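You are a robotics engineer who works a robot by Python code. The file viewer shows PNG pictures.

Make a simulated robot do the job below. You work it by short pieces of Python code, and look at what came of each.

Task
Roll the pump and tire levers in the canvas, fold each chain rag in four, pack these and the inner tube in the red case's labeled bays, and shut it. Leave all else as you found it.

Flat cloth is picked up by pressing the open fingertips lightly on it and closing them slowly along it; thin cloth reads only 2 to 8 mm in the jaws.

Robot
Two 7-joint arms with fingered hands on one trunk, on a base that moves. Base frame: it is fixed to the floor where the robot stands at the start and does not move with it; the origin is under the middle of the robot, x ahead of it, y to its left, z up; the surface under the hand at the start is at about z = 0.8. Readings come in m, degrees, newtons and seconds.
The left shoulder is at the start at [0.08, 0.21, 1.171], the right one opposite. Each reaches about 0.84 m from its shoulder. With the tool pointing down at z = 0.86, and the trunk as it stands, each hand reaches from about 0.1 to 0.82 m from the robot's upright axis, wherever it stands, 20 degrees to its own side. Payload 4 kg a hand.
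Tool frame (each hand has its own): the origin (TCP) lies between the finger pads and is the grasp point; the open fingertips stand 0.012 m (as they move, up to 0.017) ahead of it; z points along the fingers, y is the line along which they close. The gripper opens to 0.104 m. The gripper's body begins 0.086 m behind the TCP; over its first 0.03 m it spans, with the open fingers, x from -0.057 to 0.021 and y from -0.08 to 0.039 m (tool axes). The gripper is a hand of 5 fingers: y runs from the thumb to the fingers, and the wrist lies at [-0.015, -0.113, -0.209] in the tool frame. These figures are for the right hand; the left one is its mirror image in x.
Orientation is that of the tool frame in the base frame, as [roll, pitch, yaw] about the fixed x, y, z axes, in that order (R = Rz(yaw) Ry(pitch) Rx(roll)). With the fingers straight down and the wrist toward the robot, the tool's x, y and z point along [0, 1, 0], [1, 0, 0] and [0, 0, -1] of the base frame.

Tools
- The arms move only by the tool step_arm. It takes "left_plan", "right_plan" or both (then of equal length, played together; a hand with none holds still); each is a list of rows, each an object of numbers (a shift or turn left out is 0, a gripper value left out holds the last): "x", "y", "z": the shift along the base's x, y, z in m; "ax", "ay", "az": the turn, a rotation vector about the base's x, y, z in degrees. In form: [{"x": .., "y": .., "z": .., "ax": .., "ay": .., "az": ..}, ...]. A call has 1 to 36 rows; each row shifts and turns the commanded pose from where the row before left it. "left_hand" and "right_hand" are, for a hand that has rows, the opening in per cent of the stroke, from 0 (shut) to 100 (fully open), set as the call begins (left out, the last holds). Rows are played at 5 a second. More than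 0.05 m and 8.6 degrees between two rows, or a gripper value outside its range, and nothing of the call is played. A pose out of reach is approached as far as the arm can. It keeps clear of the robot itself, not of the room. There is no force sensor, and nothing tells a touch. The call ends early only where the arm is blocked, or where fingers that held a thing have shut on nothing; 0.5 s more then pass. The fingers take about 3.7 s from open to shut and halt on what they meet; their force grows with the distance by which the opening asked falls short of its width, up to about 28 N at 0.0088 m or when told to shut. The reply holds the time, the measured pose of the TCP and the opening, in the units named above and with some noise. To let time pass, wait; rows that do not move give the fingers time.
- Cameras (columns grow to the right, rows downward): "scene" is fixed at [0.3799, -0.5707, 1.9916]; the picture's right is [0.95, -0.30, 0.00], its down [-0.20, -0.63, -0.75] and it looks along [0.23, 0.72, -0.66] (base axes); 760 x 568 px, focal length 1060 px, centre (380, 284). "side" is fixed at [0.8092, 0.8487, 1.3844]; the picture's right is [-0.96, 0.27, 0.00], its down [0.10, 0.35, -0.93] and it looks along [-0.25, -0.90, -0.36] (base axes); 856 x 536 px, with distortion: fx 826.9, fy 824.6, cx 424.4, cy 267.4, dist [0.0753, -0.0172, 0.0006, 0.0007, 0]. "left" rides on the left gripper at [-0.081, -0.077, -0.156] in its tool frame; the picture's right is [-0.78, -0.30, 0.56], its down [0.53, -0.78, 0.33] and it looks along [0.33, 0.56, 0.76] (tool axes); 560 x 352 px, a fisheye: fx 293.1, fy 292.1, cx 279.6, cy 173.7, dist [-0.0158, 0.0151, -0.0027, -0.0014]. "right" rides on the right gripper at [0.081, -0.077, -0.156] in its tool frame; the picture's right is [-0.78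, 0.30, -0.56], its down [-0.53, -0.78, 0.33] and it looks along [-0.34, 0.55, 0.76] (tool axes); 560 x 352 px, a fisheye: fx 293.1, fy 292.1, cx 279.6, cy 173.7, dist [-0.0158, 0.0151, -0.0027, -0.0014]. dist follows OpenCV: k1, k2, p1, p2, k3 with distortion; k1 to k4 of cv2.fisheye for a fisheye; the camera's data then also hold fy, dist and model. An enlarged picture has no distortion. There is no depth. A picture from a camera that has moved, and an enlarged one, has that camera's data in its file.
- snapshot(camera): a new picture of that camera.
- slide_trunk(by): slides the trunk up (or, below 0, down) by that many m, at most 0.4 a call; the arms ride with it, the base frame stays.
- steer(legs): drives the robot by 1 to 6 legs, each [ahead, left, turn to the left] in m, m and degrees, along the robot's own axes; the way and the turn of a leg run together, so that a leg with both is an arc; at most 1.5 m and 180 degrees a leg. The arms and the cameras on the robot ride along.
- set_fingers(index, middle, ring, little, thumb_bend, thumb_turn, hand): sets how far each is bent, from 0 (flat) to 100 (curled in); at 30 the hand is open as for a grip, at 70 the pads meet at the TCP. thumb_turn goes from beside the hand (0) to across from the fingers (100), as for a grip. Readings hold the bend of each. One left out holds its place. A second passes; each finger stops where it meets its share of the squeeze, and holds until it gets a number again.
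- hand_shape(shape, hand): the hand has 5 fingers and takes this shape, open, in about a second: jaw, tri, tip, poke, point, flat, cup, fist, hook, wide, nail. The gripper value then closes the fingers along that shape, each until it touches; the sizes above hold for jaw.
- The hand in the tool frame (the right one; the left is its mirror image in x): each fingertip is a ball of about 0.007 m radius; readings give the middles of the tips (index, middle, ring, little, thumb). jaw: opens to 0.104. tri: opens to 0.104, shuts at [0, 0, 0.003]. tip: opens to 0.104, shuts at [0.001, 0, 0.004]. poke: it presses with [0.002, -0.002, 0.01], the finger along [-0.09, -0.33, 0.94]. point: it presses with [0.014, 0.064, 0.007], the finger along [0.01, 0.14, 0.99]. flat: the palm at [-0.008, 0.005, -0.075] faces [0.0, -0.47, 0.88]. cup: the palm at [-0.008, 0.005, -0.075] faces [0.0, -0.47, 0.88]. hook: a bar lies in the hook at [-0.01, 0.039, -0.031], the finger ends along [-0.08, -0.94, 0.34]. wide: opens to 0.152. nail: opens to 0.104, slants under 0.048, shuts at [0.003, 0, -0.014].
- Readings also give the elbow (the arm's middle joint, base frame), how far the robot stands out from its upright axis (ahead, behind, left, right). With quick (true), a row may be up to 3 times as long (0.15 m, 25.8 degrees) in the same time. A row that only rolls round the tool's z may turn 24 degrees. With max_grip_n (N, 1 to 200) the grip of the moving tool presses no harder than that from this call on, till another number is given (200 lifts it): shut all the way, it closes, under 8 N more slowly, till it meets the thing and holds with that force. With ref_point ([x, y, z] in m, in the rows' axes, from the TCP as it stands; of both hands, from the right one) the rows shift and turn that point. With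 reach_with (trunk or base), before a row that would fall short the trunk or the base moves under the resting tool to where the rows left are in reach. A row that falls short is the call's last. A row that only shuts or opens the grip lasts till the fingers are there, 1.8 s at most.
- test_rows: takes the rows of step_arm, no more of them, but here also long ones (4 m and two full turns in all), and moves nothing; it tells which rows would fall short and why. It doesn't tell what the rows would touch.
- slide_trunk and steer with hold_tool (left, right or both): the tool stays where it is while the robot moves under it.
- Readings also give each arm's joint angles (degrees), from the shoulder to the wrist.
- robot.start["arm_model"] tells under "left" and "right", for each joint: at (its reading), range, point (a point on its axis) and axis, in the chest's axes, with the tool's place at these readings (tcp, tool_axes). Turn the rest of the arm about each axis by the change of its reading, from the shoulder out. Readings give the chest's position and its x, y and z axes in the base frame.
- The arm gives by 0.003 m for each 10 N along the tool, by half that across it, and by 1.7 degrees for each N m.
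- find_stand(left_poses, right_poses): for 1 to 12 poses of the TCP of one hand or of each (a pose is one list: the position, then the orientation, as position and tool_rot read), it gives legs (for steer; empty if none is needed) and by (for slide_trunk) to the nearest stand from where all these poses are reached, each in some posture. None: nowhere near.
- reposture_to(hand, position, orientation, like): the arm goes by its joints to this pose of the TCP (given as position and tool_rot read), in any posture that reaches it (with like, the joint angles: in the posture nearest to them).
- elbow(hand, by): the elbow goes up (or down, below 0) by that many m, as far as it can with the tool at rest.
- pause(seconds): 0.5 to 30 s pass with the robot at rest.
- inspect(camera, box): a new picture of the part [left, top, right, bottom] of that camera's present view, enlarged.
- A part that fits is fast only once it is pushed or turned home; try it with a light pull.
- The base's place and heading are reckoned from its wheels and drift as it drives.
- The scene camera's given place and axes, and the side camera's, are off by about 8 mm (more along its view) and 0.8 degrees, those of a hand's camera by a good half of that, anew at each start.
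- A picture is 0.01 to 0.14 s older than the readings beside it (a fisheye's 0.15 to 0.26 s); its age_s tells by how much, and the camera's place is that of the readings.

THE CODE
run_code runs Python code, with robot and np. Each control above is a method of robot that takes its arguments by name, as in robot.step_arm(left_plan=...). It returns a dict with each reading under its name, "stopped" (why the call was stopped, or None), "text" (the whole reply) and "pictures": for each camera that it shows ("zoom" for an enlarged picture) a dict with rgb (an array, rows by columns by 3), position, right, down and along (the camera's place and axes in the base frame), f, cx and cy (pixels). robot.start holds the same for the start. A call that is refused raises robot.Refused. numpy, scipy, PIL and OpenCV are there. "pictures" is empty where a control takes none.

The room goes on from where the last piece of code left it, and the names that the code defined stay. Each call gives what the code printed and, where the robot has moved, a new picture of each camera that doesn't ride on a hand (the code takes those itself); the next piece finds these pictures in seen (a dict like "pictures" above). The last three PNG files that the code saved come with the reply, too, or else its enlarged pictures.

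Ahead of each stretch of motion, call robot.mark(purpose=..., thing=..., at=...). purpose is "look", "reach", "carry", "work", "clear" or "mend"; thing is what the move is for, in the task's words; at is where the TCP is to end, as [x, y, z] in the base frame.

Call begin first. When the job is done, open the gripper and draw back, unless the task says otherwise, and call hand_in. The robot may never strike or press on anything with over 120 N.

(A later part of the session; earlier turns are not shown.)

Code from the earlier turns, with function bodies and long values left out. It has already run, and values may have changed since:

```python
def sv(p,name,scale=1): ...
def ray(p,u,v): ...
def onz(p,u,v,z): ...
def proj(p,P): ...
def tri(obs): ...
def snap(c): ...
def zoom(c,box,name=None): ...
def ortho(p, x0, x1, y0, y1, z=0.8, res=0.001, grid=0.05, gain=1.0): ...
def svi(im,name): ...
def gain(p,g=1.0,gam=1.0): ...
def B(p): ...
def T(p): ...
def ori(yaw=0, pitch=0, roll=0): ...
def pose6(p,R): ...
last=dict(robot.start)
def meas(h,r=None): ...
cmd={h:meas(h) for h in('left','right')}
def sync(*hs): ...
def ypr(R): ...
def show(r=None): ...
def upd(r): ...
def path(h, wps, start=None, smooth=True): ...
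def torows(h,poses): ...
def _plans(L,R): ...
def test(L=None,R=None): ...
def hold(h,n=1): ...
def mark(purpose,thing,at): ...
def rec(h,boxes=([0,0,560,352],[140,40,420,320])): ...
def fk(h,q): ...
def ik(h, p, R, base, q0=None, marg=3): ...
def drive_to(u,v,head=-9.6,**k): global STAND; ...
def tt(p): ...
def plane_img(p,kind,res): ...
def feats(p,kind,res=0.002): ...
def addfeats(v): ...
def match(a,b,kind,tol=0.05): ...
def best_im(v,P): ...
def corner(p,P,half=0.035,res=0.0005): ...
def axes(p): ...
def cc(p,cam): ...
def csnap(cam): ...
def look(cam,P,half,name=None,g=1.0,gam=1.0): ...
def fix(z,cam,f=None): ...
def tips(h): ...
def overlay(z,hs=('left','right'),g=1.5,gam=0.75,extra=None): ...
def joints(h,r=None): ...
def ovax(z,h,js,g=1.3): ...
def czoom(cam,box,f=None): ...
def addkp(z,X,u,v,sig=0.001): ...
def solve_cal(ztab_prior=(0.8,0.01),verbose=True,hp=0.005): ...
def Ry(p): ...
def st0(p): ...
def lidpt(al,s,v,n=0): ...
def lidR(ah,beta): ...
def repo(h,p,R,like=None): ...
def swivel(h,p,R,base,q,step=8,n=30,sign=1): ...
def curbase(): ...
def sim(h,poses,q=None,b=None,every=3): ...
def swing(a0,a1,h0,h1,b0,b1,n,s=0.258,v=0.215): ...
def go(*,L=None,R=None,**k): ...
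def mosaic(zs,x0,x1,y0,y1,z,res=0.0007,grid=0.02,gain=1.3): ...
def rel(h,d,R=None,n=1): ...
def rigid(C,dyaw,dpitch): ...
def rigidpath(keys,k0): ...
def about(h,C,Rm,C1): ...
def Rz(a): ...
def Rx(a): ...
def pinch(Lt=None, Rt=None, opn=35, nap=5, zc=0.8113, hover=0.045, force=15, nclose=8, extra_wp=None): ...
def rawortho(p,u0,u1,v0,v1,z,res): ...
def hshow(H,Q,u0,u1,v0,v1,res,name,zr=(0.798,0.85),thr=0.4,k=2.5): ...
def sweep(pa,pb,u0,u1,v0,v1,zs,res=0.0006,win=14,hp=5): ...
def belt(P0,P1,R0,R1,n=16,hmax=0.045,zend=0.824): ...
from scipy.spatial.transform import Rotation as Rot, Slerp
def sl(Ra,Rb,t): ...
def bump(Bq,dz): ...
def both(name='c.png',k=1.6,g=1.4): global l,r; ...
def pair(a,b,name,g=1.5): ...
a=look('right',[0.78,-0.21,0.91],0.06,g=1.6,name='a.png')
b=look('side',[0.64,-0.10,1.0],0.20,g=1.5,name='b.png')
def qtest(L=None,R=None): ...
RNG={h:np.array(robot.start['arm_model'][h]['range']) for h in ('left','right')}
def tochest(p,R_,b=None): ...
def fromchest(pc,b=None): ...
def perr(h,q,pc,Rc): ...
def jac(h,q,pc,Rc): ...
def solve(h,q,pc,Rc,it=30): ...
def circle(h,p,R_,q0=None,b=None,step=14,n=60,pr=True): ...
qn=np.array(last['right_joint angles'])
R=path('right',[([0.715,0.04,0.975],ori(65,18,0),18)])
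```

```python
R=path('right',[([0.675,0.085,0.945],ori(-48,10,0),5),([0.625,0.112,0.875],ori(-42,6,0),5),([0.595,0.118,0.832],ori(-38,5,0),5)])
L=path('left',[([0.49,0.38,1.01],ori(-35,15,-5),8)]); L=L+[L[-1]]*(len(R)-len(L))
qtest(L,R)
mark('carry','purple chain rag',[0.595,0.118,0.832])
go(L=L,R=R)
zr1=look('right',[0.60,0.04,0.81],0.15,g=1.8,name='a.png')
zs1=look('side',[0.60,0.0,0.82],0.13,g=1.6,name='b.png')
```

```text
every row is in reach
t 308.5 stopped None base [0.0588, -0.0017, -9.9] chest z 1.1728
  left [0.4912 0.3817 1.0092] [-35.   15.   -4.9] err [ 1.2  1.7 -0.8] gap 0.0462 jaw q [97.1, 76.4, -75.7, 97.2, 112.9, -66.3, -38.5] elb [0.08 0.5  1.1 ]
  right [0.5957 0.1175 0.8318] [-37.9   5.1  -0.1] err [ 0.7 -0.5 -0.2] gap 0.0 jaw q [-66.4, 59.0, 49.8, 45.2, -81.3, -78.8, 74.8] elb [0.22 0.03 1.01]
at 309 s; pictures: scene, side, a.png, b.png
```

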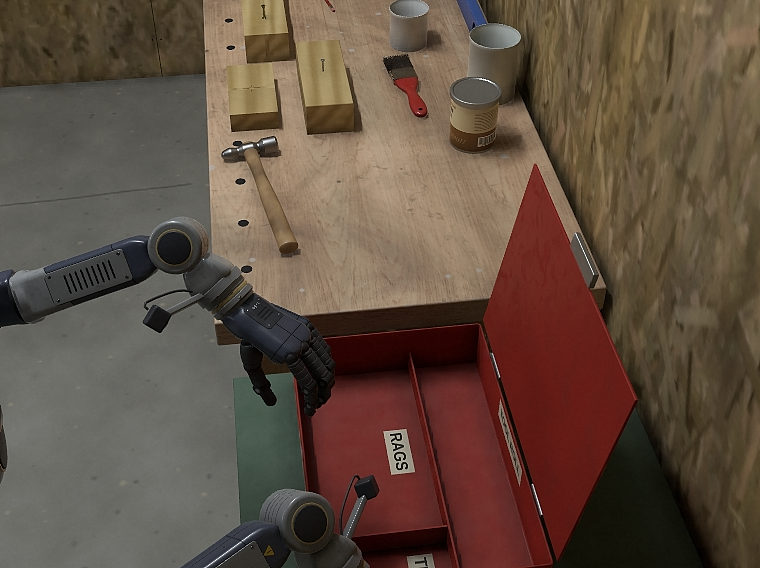

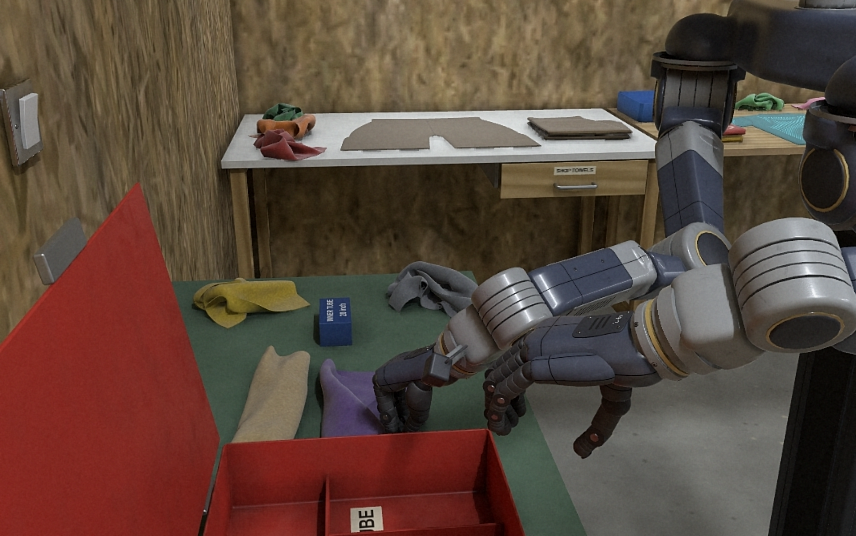

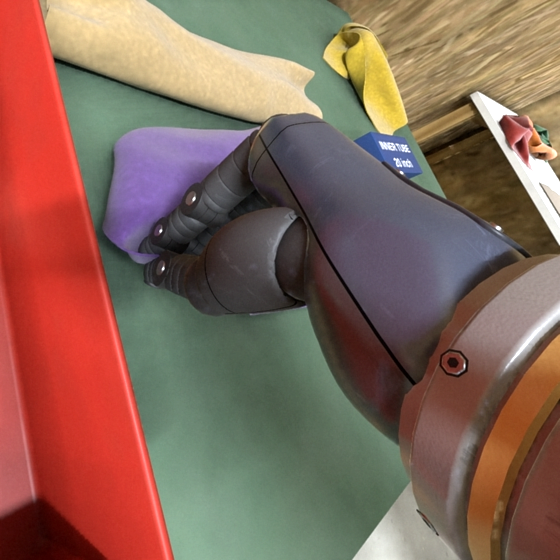

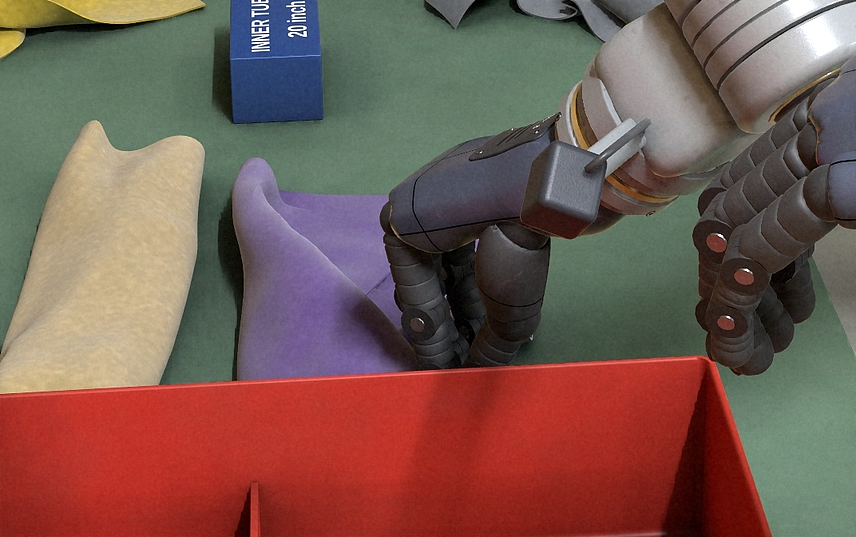

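```python
R=path('right',[([0.525,0.112,0.822],ori(-30,3,0),6)])
qtest(None,R)
go(R=R)
mark('clear','purple chain rag',[0.54,0.03,0.96])
R=hold('right',2)+path('right',[([0.522,0.108,0.87],ori(-28,4,0),3),([0.55,0.02,0.97],ori(-10,10,0),6)])
go(R=R,rh=35)
zr1=look('right',[0.60,0.02,0.81],0.15,g=1.8,name='a.png')
zs1=look('side',[0.60,0.0,0.82],0.13,g=1.6,name='b.png')
```

```text
every row is in reach
t 310.4 stopped None base [0.0588, -0.0017, -9.9] chest z 1.1728
  left [0.491  0.3816 1.0093] [-35.   15.   -4.9] err [ 1.   1.6 -0.7] gap 0.0462 jaw q [97.1, 76.4, -75.7, 97.2, 112.9, -66.3, -38.6] elb [0.08 0.5  1.1 ]
  right [0.5248 0.1116 0.8218] [-29.8   3.1  -0.1] err [-0.2 -0.4 -0.2] gap 0.0 jaw q [-81.1, 47.8, 52.7, 67.5, -72.1, -80.0, 62.9] elb [0.15 0.01 0.96]
t 313.9 stopped None base [0.0588, -0.0017, -9.9] chest z 1.1732
  left [0.4911 0.3819 1.0091] [-35.   15.   -4.9] err [ 1.1  1.9 -0.9] gap 0.0462 jaw q [97.1, 76.3, -75.8, 97.1, 112.9, -66.3, -38.7] elb [0.08 0.5  1.1 ]
  right [0.5503 0.0196 0.9695] [-9.8 10.2  0.2] err [ 0.3 -0.4 -0.5] gap 0.0372 jaw q [-78.9, 49.5, 51.7, 101.1, -59.4, -80.0, 13.7] elb [0.16 0.01 0.97]
at 314 s; pictures: scene, side, a.png, b.png
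```

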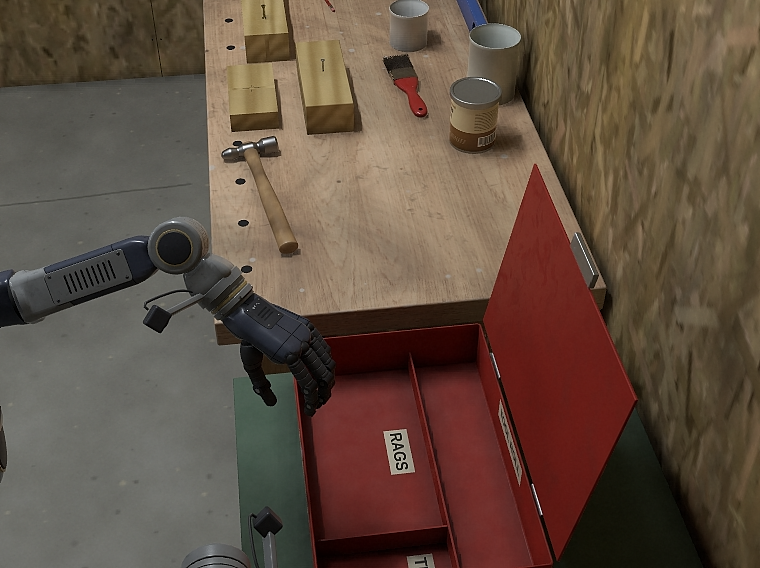

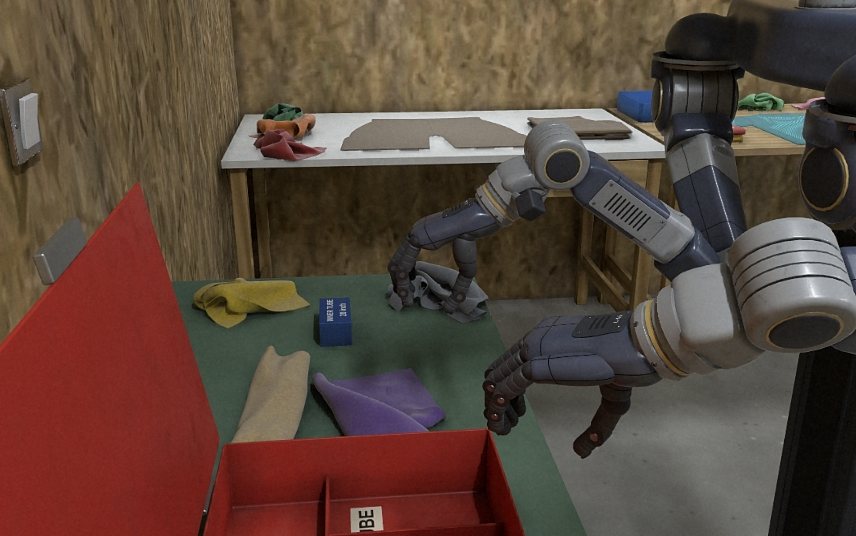

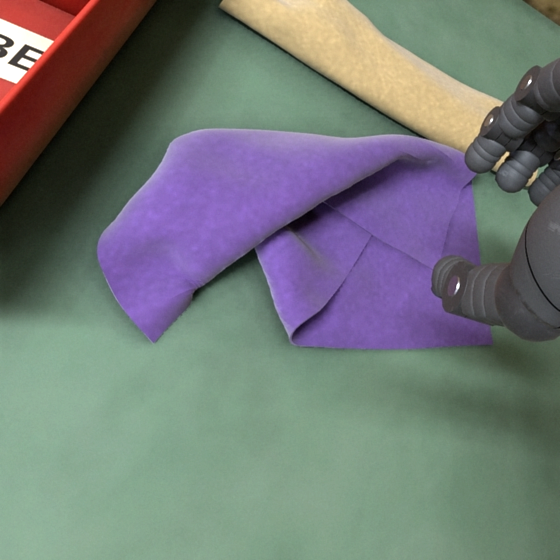

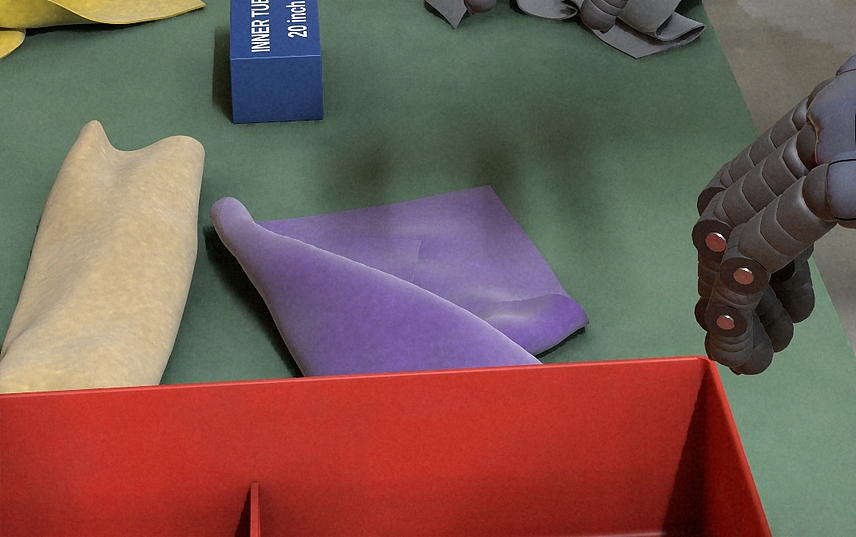

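```python
svi(ortho(zr1,0.46,0.74,-0.16,0.18,z=0.803,res=0.0005,grid=0.02,gain=1.8),'a.png')
o=circle('right',[0.595,-0.075,0.94],ori(10,5,3),q0=[35,60,-80,95,30,-80,50],pr=False)
qn=np.array(last['right_joint angles'])
for qw,mg,el in o[:6]:
    dev=[fromchest(fk('right',qn+(qw-qn)*t)[0]) for t in (0.25,0.5,0.75)]
    print(np.round(qw),round(mg.min()),np.round(el,2),np.round(dev,3).tolist())
```

```text
[ 35.  63. -74. 101.  36. -78.  47.] 37 [ 0.34 -0.37  1.03] [[0.62, 0.038, 1.131], [0.633, 0.05, 1.202], [0.635, 0.033, 1.122]]
[ 37.  74. -85. 101.  43. -71.  57.] 44 [ 0.35 -0.39  1.09] [[0.619, 0.055, 1.172], [0.613, 0.085, 1.265], [0.619, 0.076, 1.16]]
[ 37.  86. -95. 101.  49. -62.  66.] 38 [ 0.36 -0.4   1.15] [[0.613, 0.073, 1.216], [0.578, 0.124, 1.327], [0.59, 0.127, 1.191]]
[  35.   98. -105.  101.   54.  -53.   75.] 26 [ 0.36 -0.39  1.22] [[0.6, 0.093, 1.261], [0.526, 0.166, 1.382], [0.548, 0.179, 1.207]]
[  31.  109. -115.  101.   58.  -43.   83.] 15 [ 0.36 -0.37  1.28] [[0.581, 0.114, 1.305], [0.459, 0.208, 1.424], [0.496, 0.229, 1.205]]
[  25.  118. -127.  101.   60.  -34.   92.] 6 [ 0.36 -0.33  1.33] [[0.555, 0.137, 1.344], [0.382, 0.248, 1.447], [0.438, 0.272, 1.184]]
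at 314 s; pictures: a.png
```

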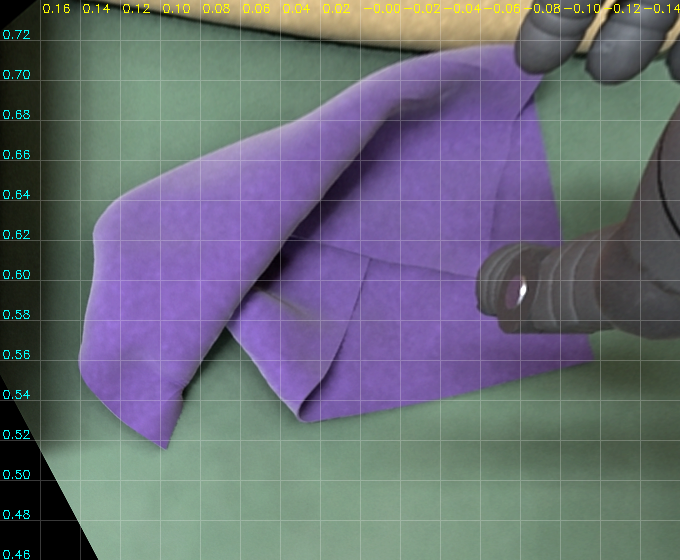

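```python
mark('mend','purple chain rag',[0.595,-0.075,0.94])
try:
    repo('right',[0.595,-0.075,0.94],ori(10,5,3),like=[32,56,-66,101,30,-82,42])
except Exception as e:
    print('refused',e)
zr1=look('right',[0.60,-0.02,0.81],0.13,g=1.8,name='a.png')
```

```text
t 318.0 stopped None base [0.0588, -0.0017, -9.9] chest z 1.1733
  left [0.491  0.3817 1.009 ] [-35.   15.   -4.9] err [ 1.   1.7 -1. ] gap 0.0462 jaw q [97.3, 76.2, -75.8, 97.0, 113.0, -66.4, -38.9] elb [0.08 0.5  1.1 ]
  right [ 0.5952 -0.0745  0.9401] [10.1  4.9  3.2] err [0.2 0.5 0.1] gap 0.0372 jaw q [31.2, 53.2, -64.3, 102.8, 29.2, -84.1, 39.6] elb [ 0.33 -0.34  0.99]
at 318 s; pictures: scene, side, a.png
```

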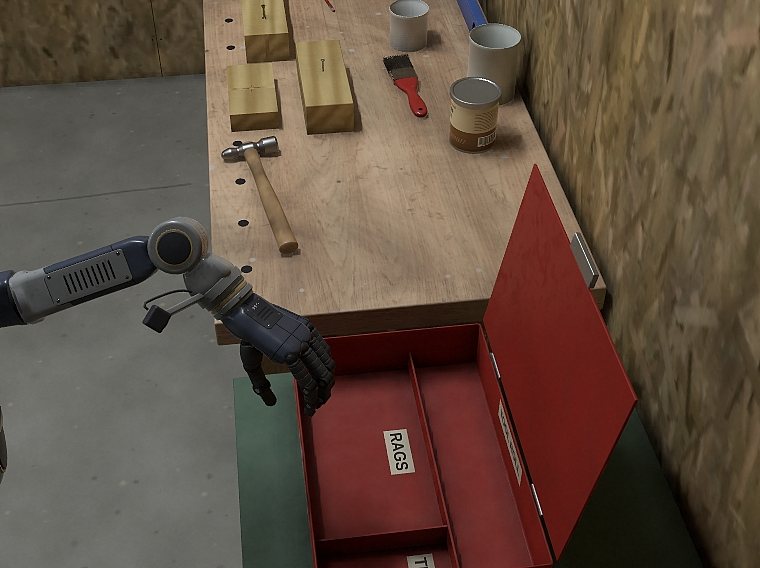

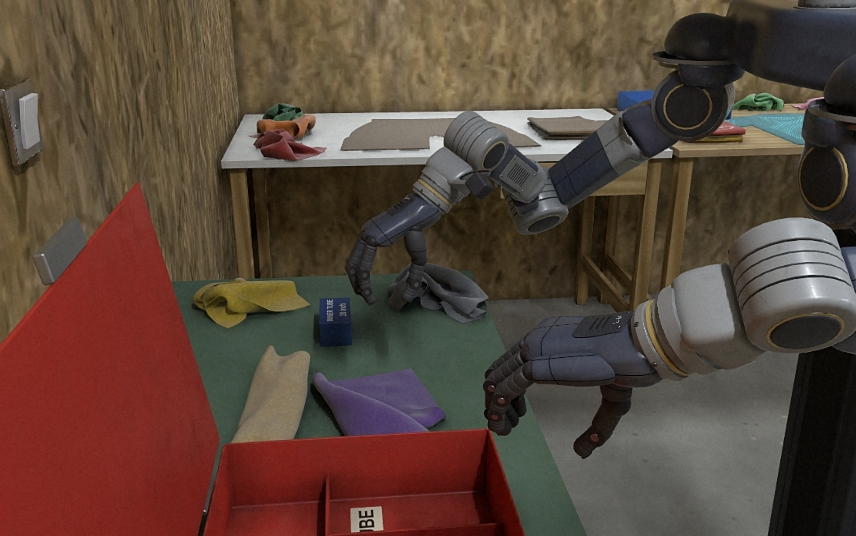

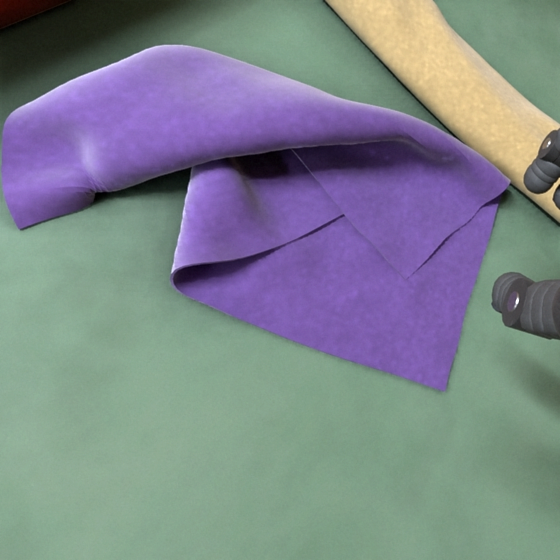

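```python
C1=onz(zr1,406,278,0.803); C2=onz(zr1,20,229,0.802)
print(np.round(C1,4),np.round(onz(zr1,292,150,0.803),3),np.round(onz(zr1,500,196,0.803),3))
print(np.round(C2,4),np.round(onz(zr1,95,200,0.802),3),np.round(onz(zr1,3,125,0.802),3))
zt=look('right',[0.535,0.105,0.802],0.05,g=1.8,name='a.png')
svi(ortho(zt,0.48,0.60,0.05,0.17,z=0.803,res=0.00025,grid=0.02,gain=1.8),'b.png')
def az(a): return np.array([np.cos(np.radians(a)),np.sin(np.radians(a)),0])
PR=C1+0.029*az(34); PR[2]=0.8134; RR=ori(34,1.3,1)
PL=C2+0.026*az(10); PL[2]=0.8110; RL=ori(0,1.3,-2)
print(PR,PL)
R=path('right',[(PR+[0,0,0.04],RR,10),(PR,RR,4)])
L=path('left',[([0.50,0.22,0.97],ori(-18,8,-3),5),(PL+[0,0,0.06],RL,5),(PL,RL,4)])
qtest(L,R)
```

```text
[ 0.6009 -0.0599  0.803 ] [0.623 0.044 0.803] [ 0.696 -0.083  0.803]
[0.5153 0.0961 0.802 ] [0.541 0.088 0.802] [0.546 0.14  0.802]
[ 0.625  -0.0437  0.8134] [0.5409 0.1006 0.811 ]
every row is in reach
at 318 s; pictures: scene, side, a.png, b.png
```

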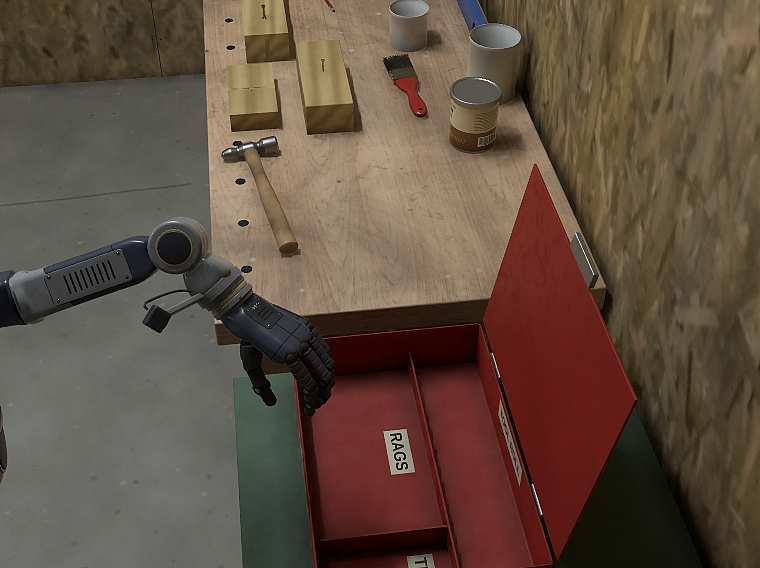

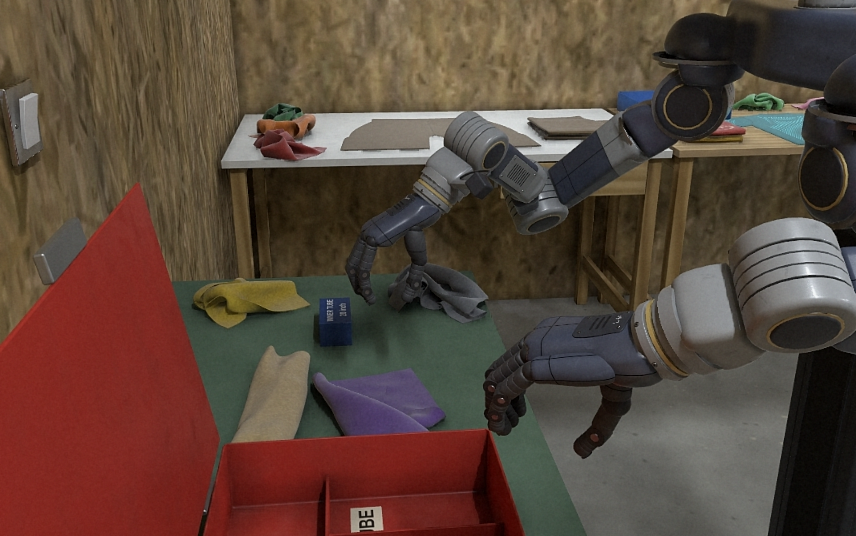

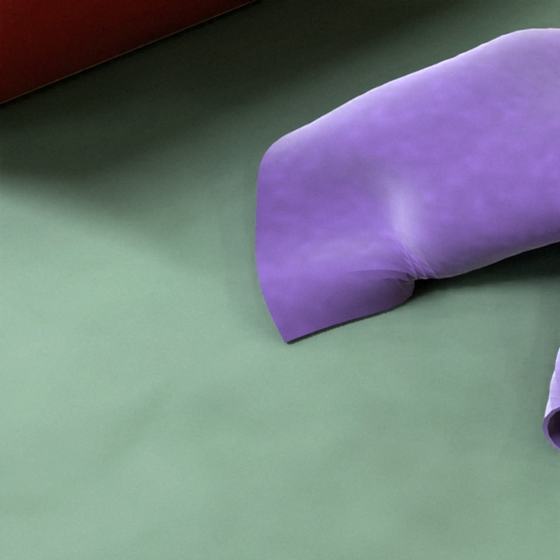

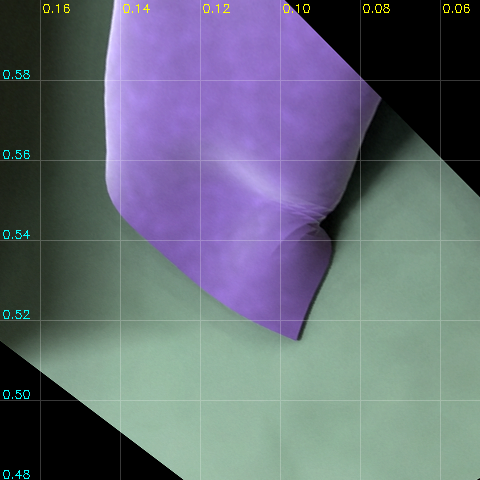

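```python
PL=np.array([0.540,0.1035,0.8110]); RL=ori(3,1.3,-1)
R=path('right',[(PR+[0,0,0.04],RR,10),(PR,RR,4)])
L=path('left',[([0.50,0.22,0.97],ori(-18,8,-3),5),(PL+[0,0,0.06],RL,5),(PL,RL,4)])
mark('reach','purple chain rag',(PL+PR)/2)
go(L=L,R=R,lh=30,rh=30,max_grip_n=20)
a=look('left',PL,0.05); b=look('right',PR,0.05); pair(a,b,'a.png',g=1.8)
```

```text
t 322.6 stopped stopped in row 14 (right hand): the held thing left the tool; the commanded pose is now the measured one base [0.0589, -0.0017, -9.9] chest z 1.1727
  left [0.5413 0.1045 0.8121] [ 2.9  1.1 -0.8] err [1.3 1.  1.1] gap 0.0264 jaw q [39.2, 65.6, -106.3, 104.5, 23.8, -73.0, 82.9] elb [0.34 0.4  1.05]
  right [ 0.6253 -0.044   0.814 ] [34.   1.1  1. ] err [ 0.3 -0.3  0.6] gap 0.0325 jaw q [29.0, 48.5, -70.8, 80.1, 41.6, -59.4, 7.8] elb [ 0.32 -0.33  0.97]
STOPPED/SHORT stopped in row 14 (right hand): the held thing left the tool; the commanded pose is now the measured one time: 322.6
left_position: [0.5512, 0.0128, 0.8121]
left_tool_rot: [178.9, 0.8, 83.3]
left_finger_gap: 0.0264
left_shape: jaw
left_bend: [62.0, 61.0, 62.0, 62.0, 62.0, 100.0]
left_fingertips: [[-0.0069, 0.0187, 0.0033], [0.0104, 0.0205, 0.0029], [0.0269, 0.0186, 0.0006], [0.042, 0.0192, -0.0118], [-0.0013, -0.0117, 0.0004]]
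left_joint angles: [39.2, 65.6, -106.3, 104.5, 23.8, -73.0, 82.9]
left_elb
Traceback (most recent call last):
  File "code140", line 5, in <module>
    go(L=L,R=R,lh=30,rh=30,max_grip_n=20)
    ~~^^^^^^^^^^^^^^^^^^^^^^^^^^^^^^^^^^^
  File "code51", line 6, in go
    return _go(L,R,**k)
  File "code38", line 14, in go
    print('STOPPED/SHORT',r['stopped'],r['text'][:400]);sync(*PS);raise RuntimeError('stopped')
                                                                  ^^^^^^^^^^^^^^^^^^^^^^^^^^^^^
RuntimeError: stopped
at 323 s; pictures: scene, side
```

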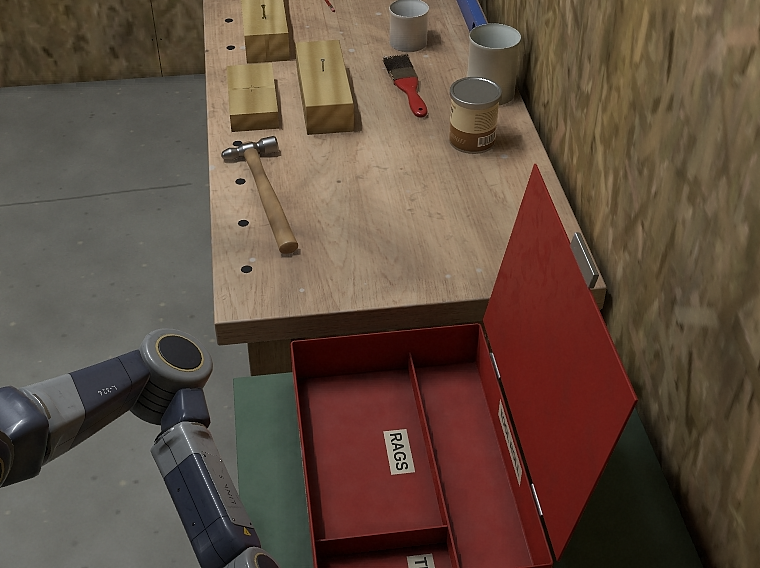

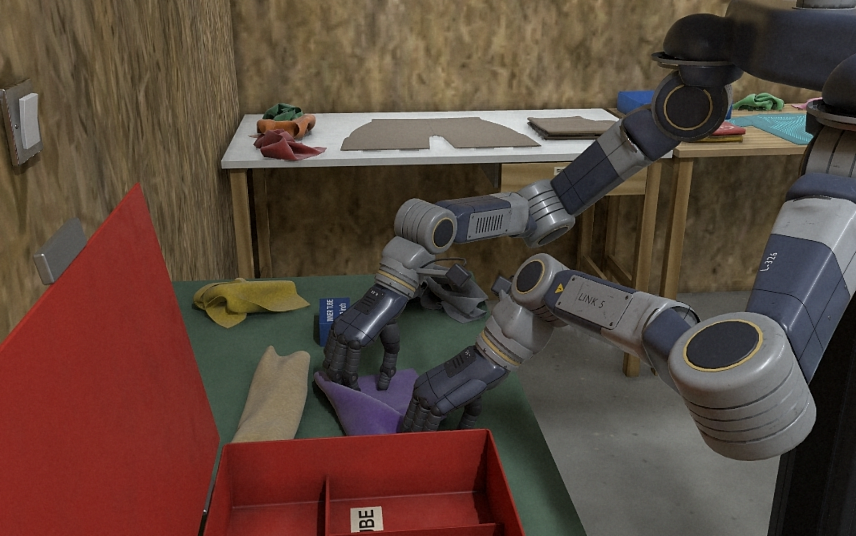

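```python
show()
print(last['right_fingertips'],last['right_bend'])
a=look('left',PL,0.05); b=look('right',PR,0.05); pair(a,b,'a.png',g=1.8)
look('side',PR,0.05,name='b.png',g=1.8)
```

```text
t 322.6 stopped stopped in row 14 (right hand): the held thing left the tool; the commanded pose is now the measured one base [0.0589, -0.0017, -9.9] chest z 1.1727
  left [0.5413 0.1045 0.8121] [ 2.9  1.1 -0.8] err [0. 0. 0.] gap 0.0264 jaw q [39.2, 65.6, -106.3, 104.5, 23.8, -73.0, 82.9] elb [0.34 0.4  1.05]
  right [ 0.6253 -0.044   0.814 ] [34.   1.1  1. ] err [0. 0. 0.] gap 0.0325 jaw q [29.0, 48.5, -70.8, 80.1, 41.6, -59.4, 7.8] elb [ 0.32 -0.33  0.97]
[[0.0061, 0.0229, 0.0037], [-0.0105, 0.0228, 0.0039], [-0.0261, 0.0232, -0.0013], [-0.043, 0.025, -0.0113], [0.0001, -0.0237, 0.0036]] [58.0, 58.0, 58.0, 58.0, 57.0, 100.0]
at 323 s; pictures: a.png, b.png
```

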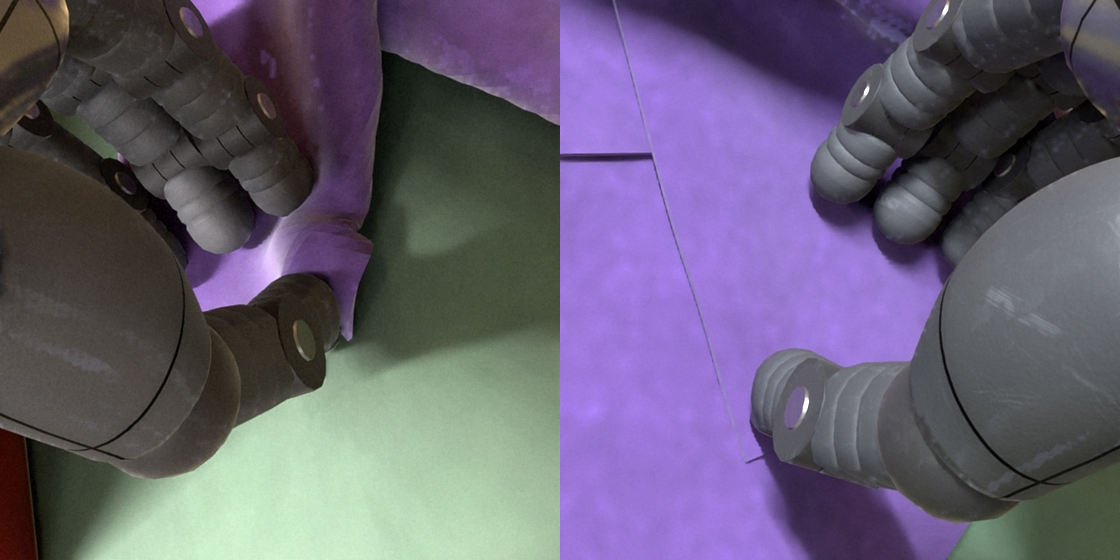

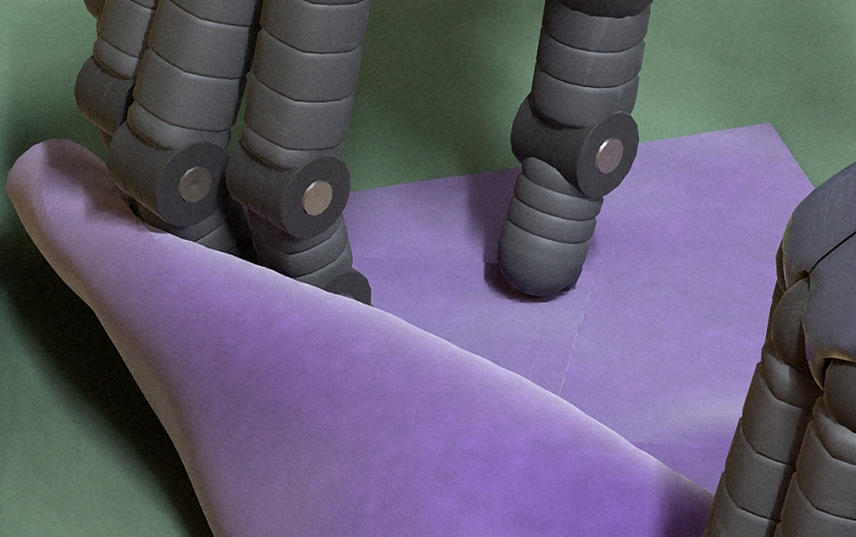

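```python
R=path('right',[([0.625,-0.044,0.8131],ori(34,0,1),2)])
L=path('left',[([0.541,0.1045,0.8116],ori(3,1,-1),2)])
go(L=L,R=R)
go(L=hold('left',9),R=hold('right',9),lh=0,rh=0,max_grip_n=7.5)
a=look('left',PL,0.05); b=look('right',PR,0.06); pair(a,b,'a.png',g=1.8)
look('side',PR,0.06,name='b.png',g=1.8)
```

```text
t 324.1 stopped None base [0.0588, -0.0017, -9.9] chest z 1.1729
  left [0.5407 0.1047 0.8121] [ 2.9  1.  -1.2] err [-0.3  0.2  0.5] gap 0.0217 jaw q [39.7, 65.5, -106.3, 104.6, 23.9, -72.5, 82.8] elb [0.34 0.41 1.05]
  right [ 0.6247 -0.044   0.8134] [34.   0.3  0.9] err [-0.3 -0.   0.3] gap 0.0319 jaw q [28.4, 48.9, -70.7, 79.6, 41.9, -60.0, 7.9] elb [ 0.32 -0.33  0.97]
t 328.1 stopped None base [0.0588, -0.0017, -9.9] chest z 1.1728
  left [0.5408 0.1043 0.8119] [ 2.9  1.  -1.2] err [-0.2 -0.2  0.3] gap 0.0099 jaw q [39.6, 65.5, -106.3, 104.5, 23.8, -72.5, 82.9] elb [0.34 0.41 1.05]
  right [ 0.6251 -0.0439  0.8134] [34.   0.2  1. ] err [0.1 0.1 0.3] gap 0.0 jaw q [28.3, 49.1, -70.6, 79.4, 42.1, -60.1, 7.8] elb [ 0.32 -0.33  0.97]
at 328 s; pictures: scene, side, a.png, b.png
```

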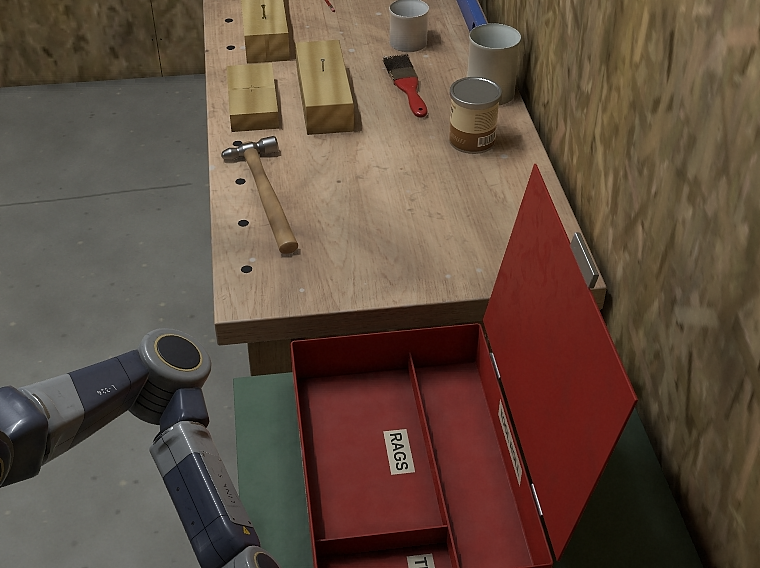

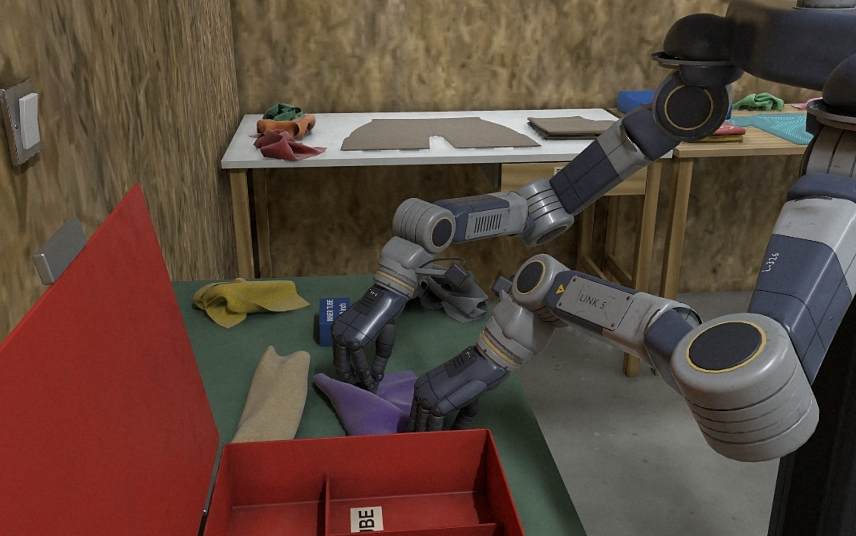

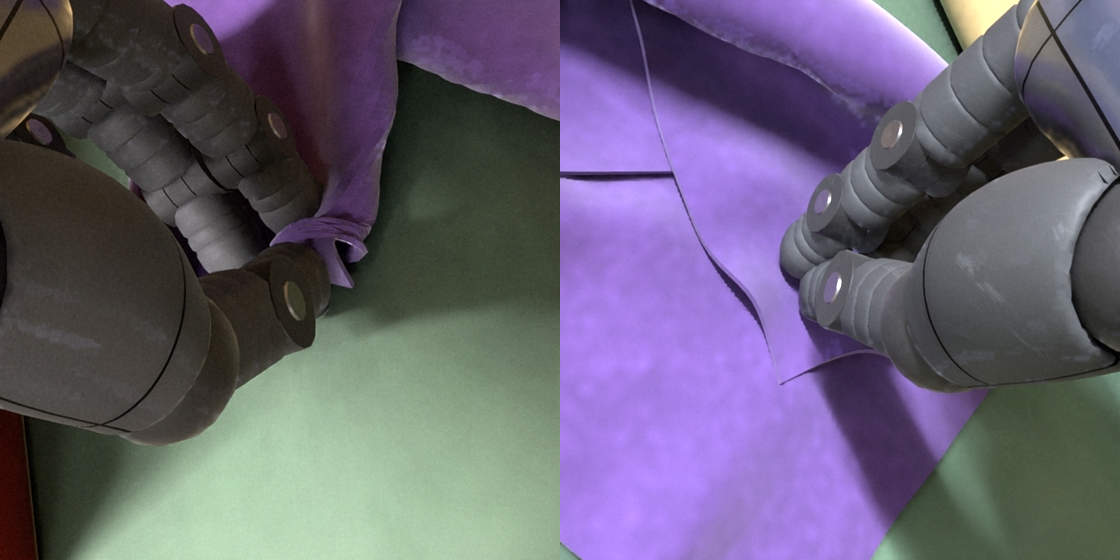

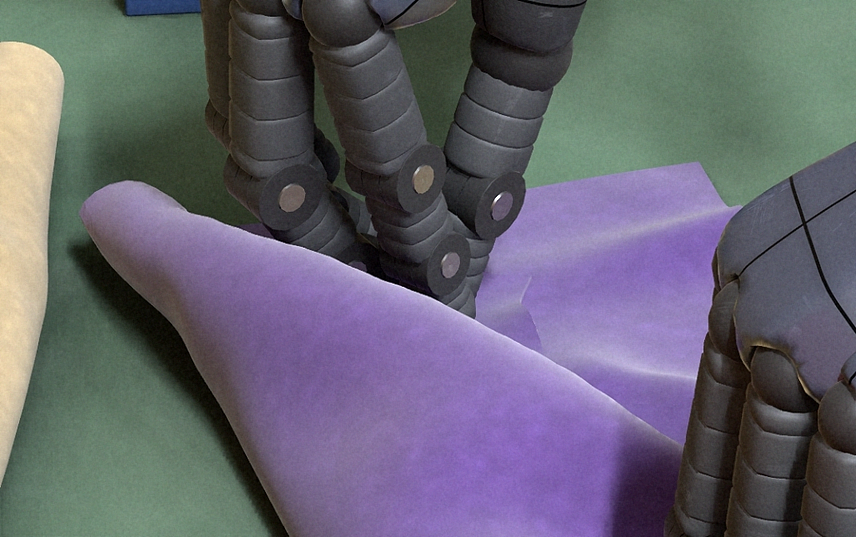

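```python
mark('carry','purple chain rag',[0.625,-0.06,0.85])
go(R=path('right',[([0.625,-0.05,0.838],ori(34,0,1),4)]),rh=0,max_grip_n=15)
b=look('right',PR+[0,0,0.01],0.07,name='a.png',g=1.8)
look('side',PR,0.07,name='b.png',g=1.8)
look('left',PR,0.08,name='c.png',g=1.8)
```

```text
t 329.4 stopped None base [0.0588, -0.0017, -9.9] chest z 1.1728
  left [0.5407 0.1045 0.8118] [ 2.9  1.  -1.2] err [-0.3  0.   0.2] gap 0.0099 jaw q [39.7, 65.5, -106.4, 104.6, 23.8, -72.4, 82.8] elb [0.34 0.41 1.05]
  right [ 0.6255 -0.0503  0.838 ] [33.9  0.2  1. ] err [ 0.5 -0.3  0. ] gap 0.0 jaw q [29.0, 51.0, -69.0, 81.8, 43.7, -63.6, 7.9] elb [ 0.33 -0.33  0.98]
at 330 s; pictures: scene, side, a.png, b.png, c.png
```

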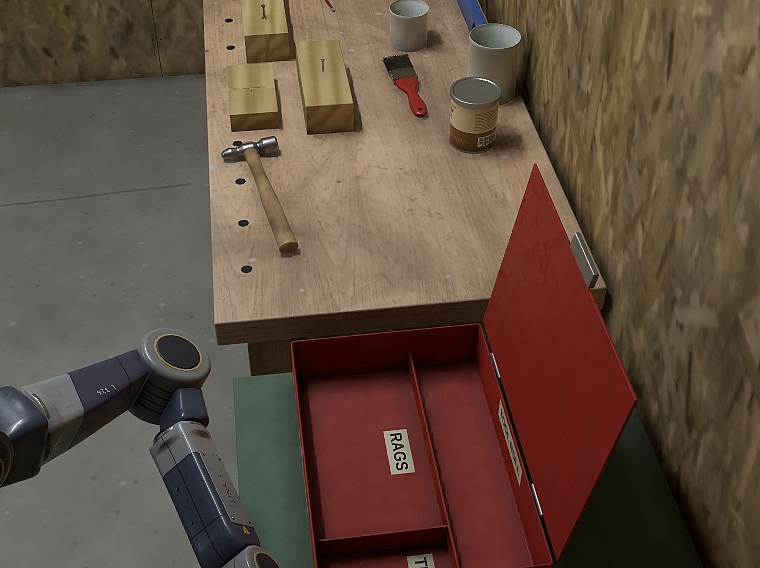

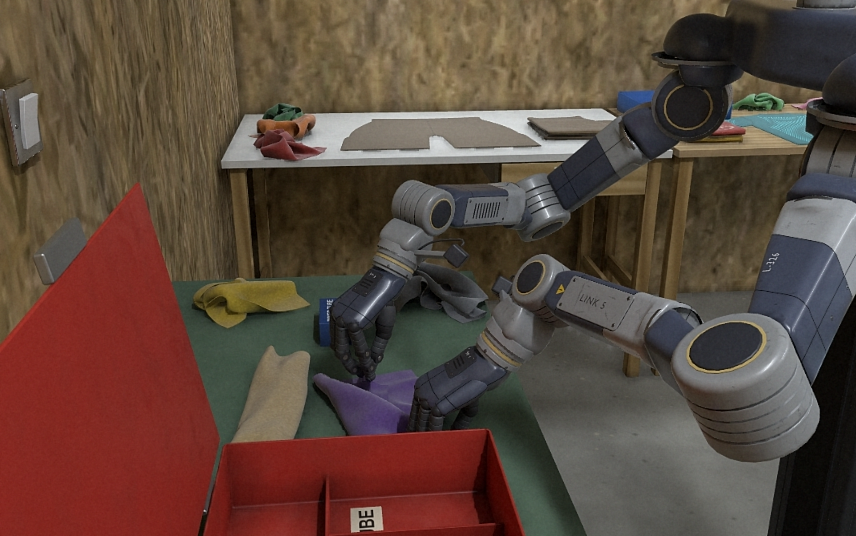

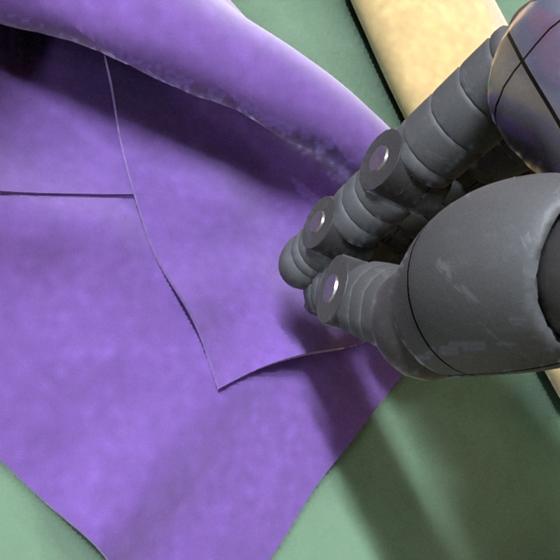

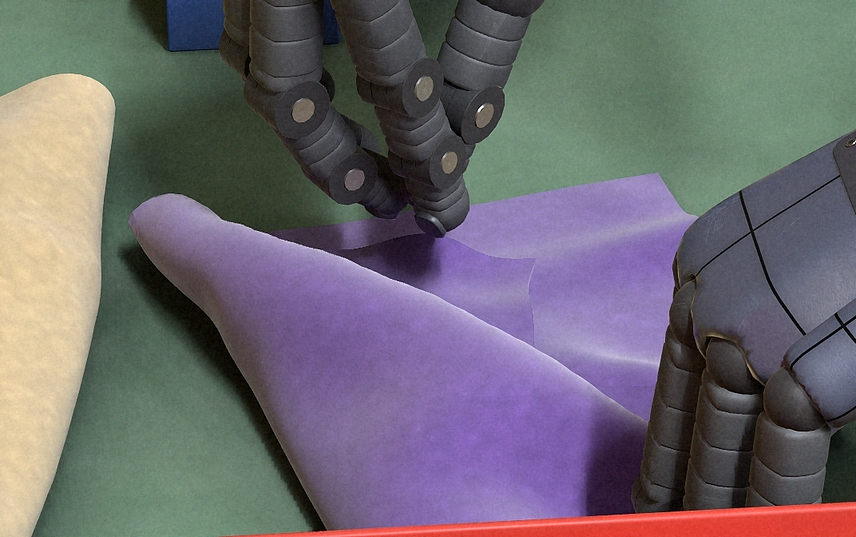

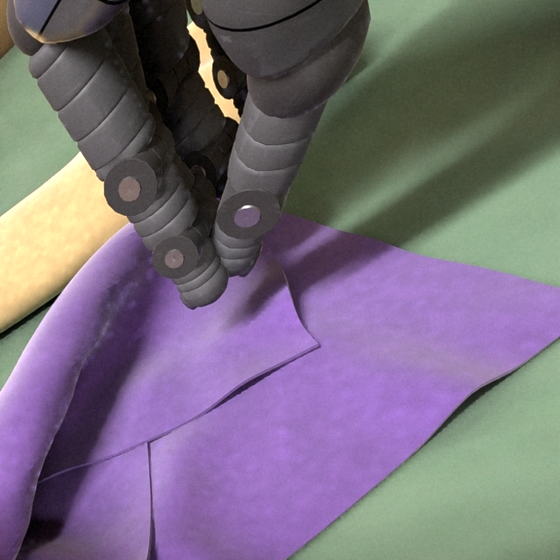

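```python
mark('mend','purple chain rag',[0.56,-0.045,0.86])
L=path('left',[([0.575,0.115,0.90],ori(0,6,-2),5),([0.655,0.085,0.995],ori(-5,15,-2),7)]); 
R=path('right',[([0.60,-0.085,0.865],ori(28,8,1),6)]); R=R+path('right',[([0.565,-0.055,0.865],ori(-5,32,0),9)],start=R[-1])
L=L+[L[-1]]*(len(R)-len(L))
qtest(L,R)
go(L=L,R=R,rh=35,lh=0,max_grip_n=15)
zr1=look('right',[0.62,-0.02,0.84],0.09,name='a.png',g=1.8)
zs1=look('side',[0.62,-0.02,0.87],0.12,name='b.png',g=1.8)
zl1=look('left',[0.62,-0.02,0.82],0.12,name='c.png',g=1.8)
```

```text
every row is in reach
t 334.7 stopped None base [0.0588, -0.0017, -9.9] chest z 1.1721
  left [0.6544 0.0855 0.995 ] [-5.1 15.2 -2.1] err [-0.6  0.5  0. ] gap 0.0059 jaw q [33.9, 84.5, -86.1, 97.8, 39.1, -67.5, 67.4] elb [0.37 0.4  1.14]
  right [ 0.5657 -0.0561  0.8645] [-5.  32.3 -0.1] err [ 0.7 -1.1 -0.5] gap 0.0384 jaw q [42.6, 6.1, -81.8, 106.5, -45.5, -58.8, 53.3] elb [ 0.14 -0.24  0.87]
at 335 s; pictures: scene, side, a.png, b.png, c.png
```

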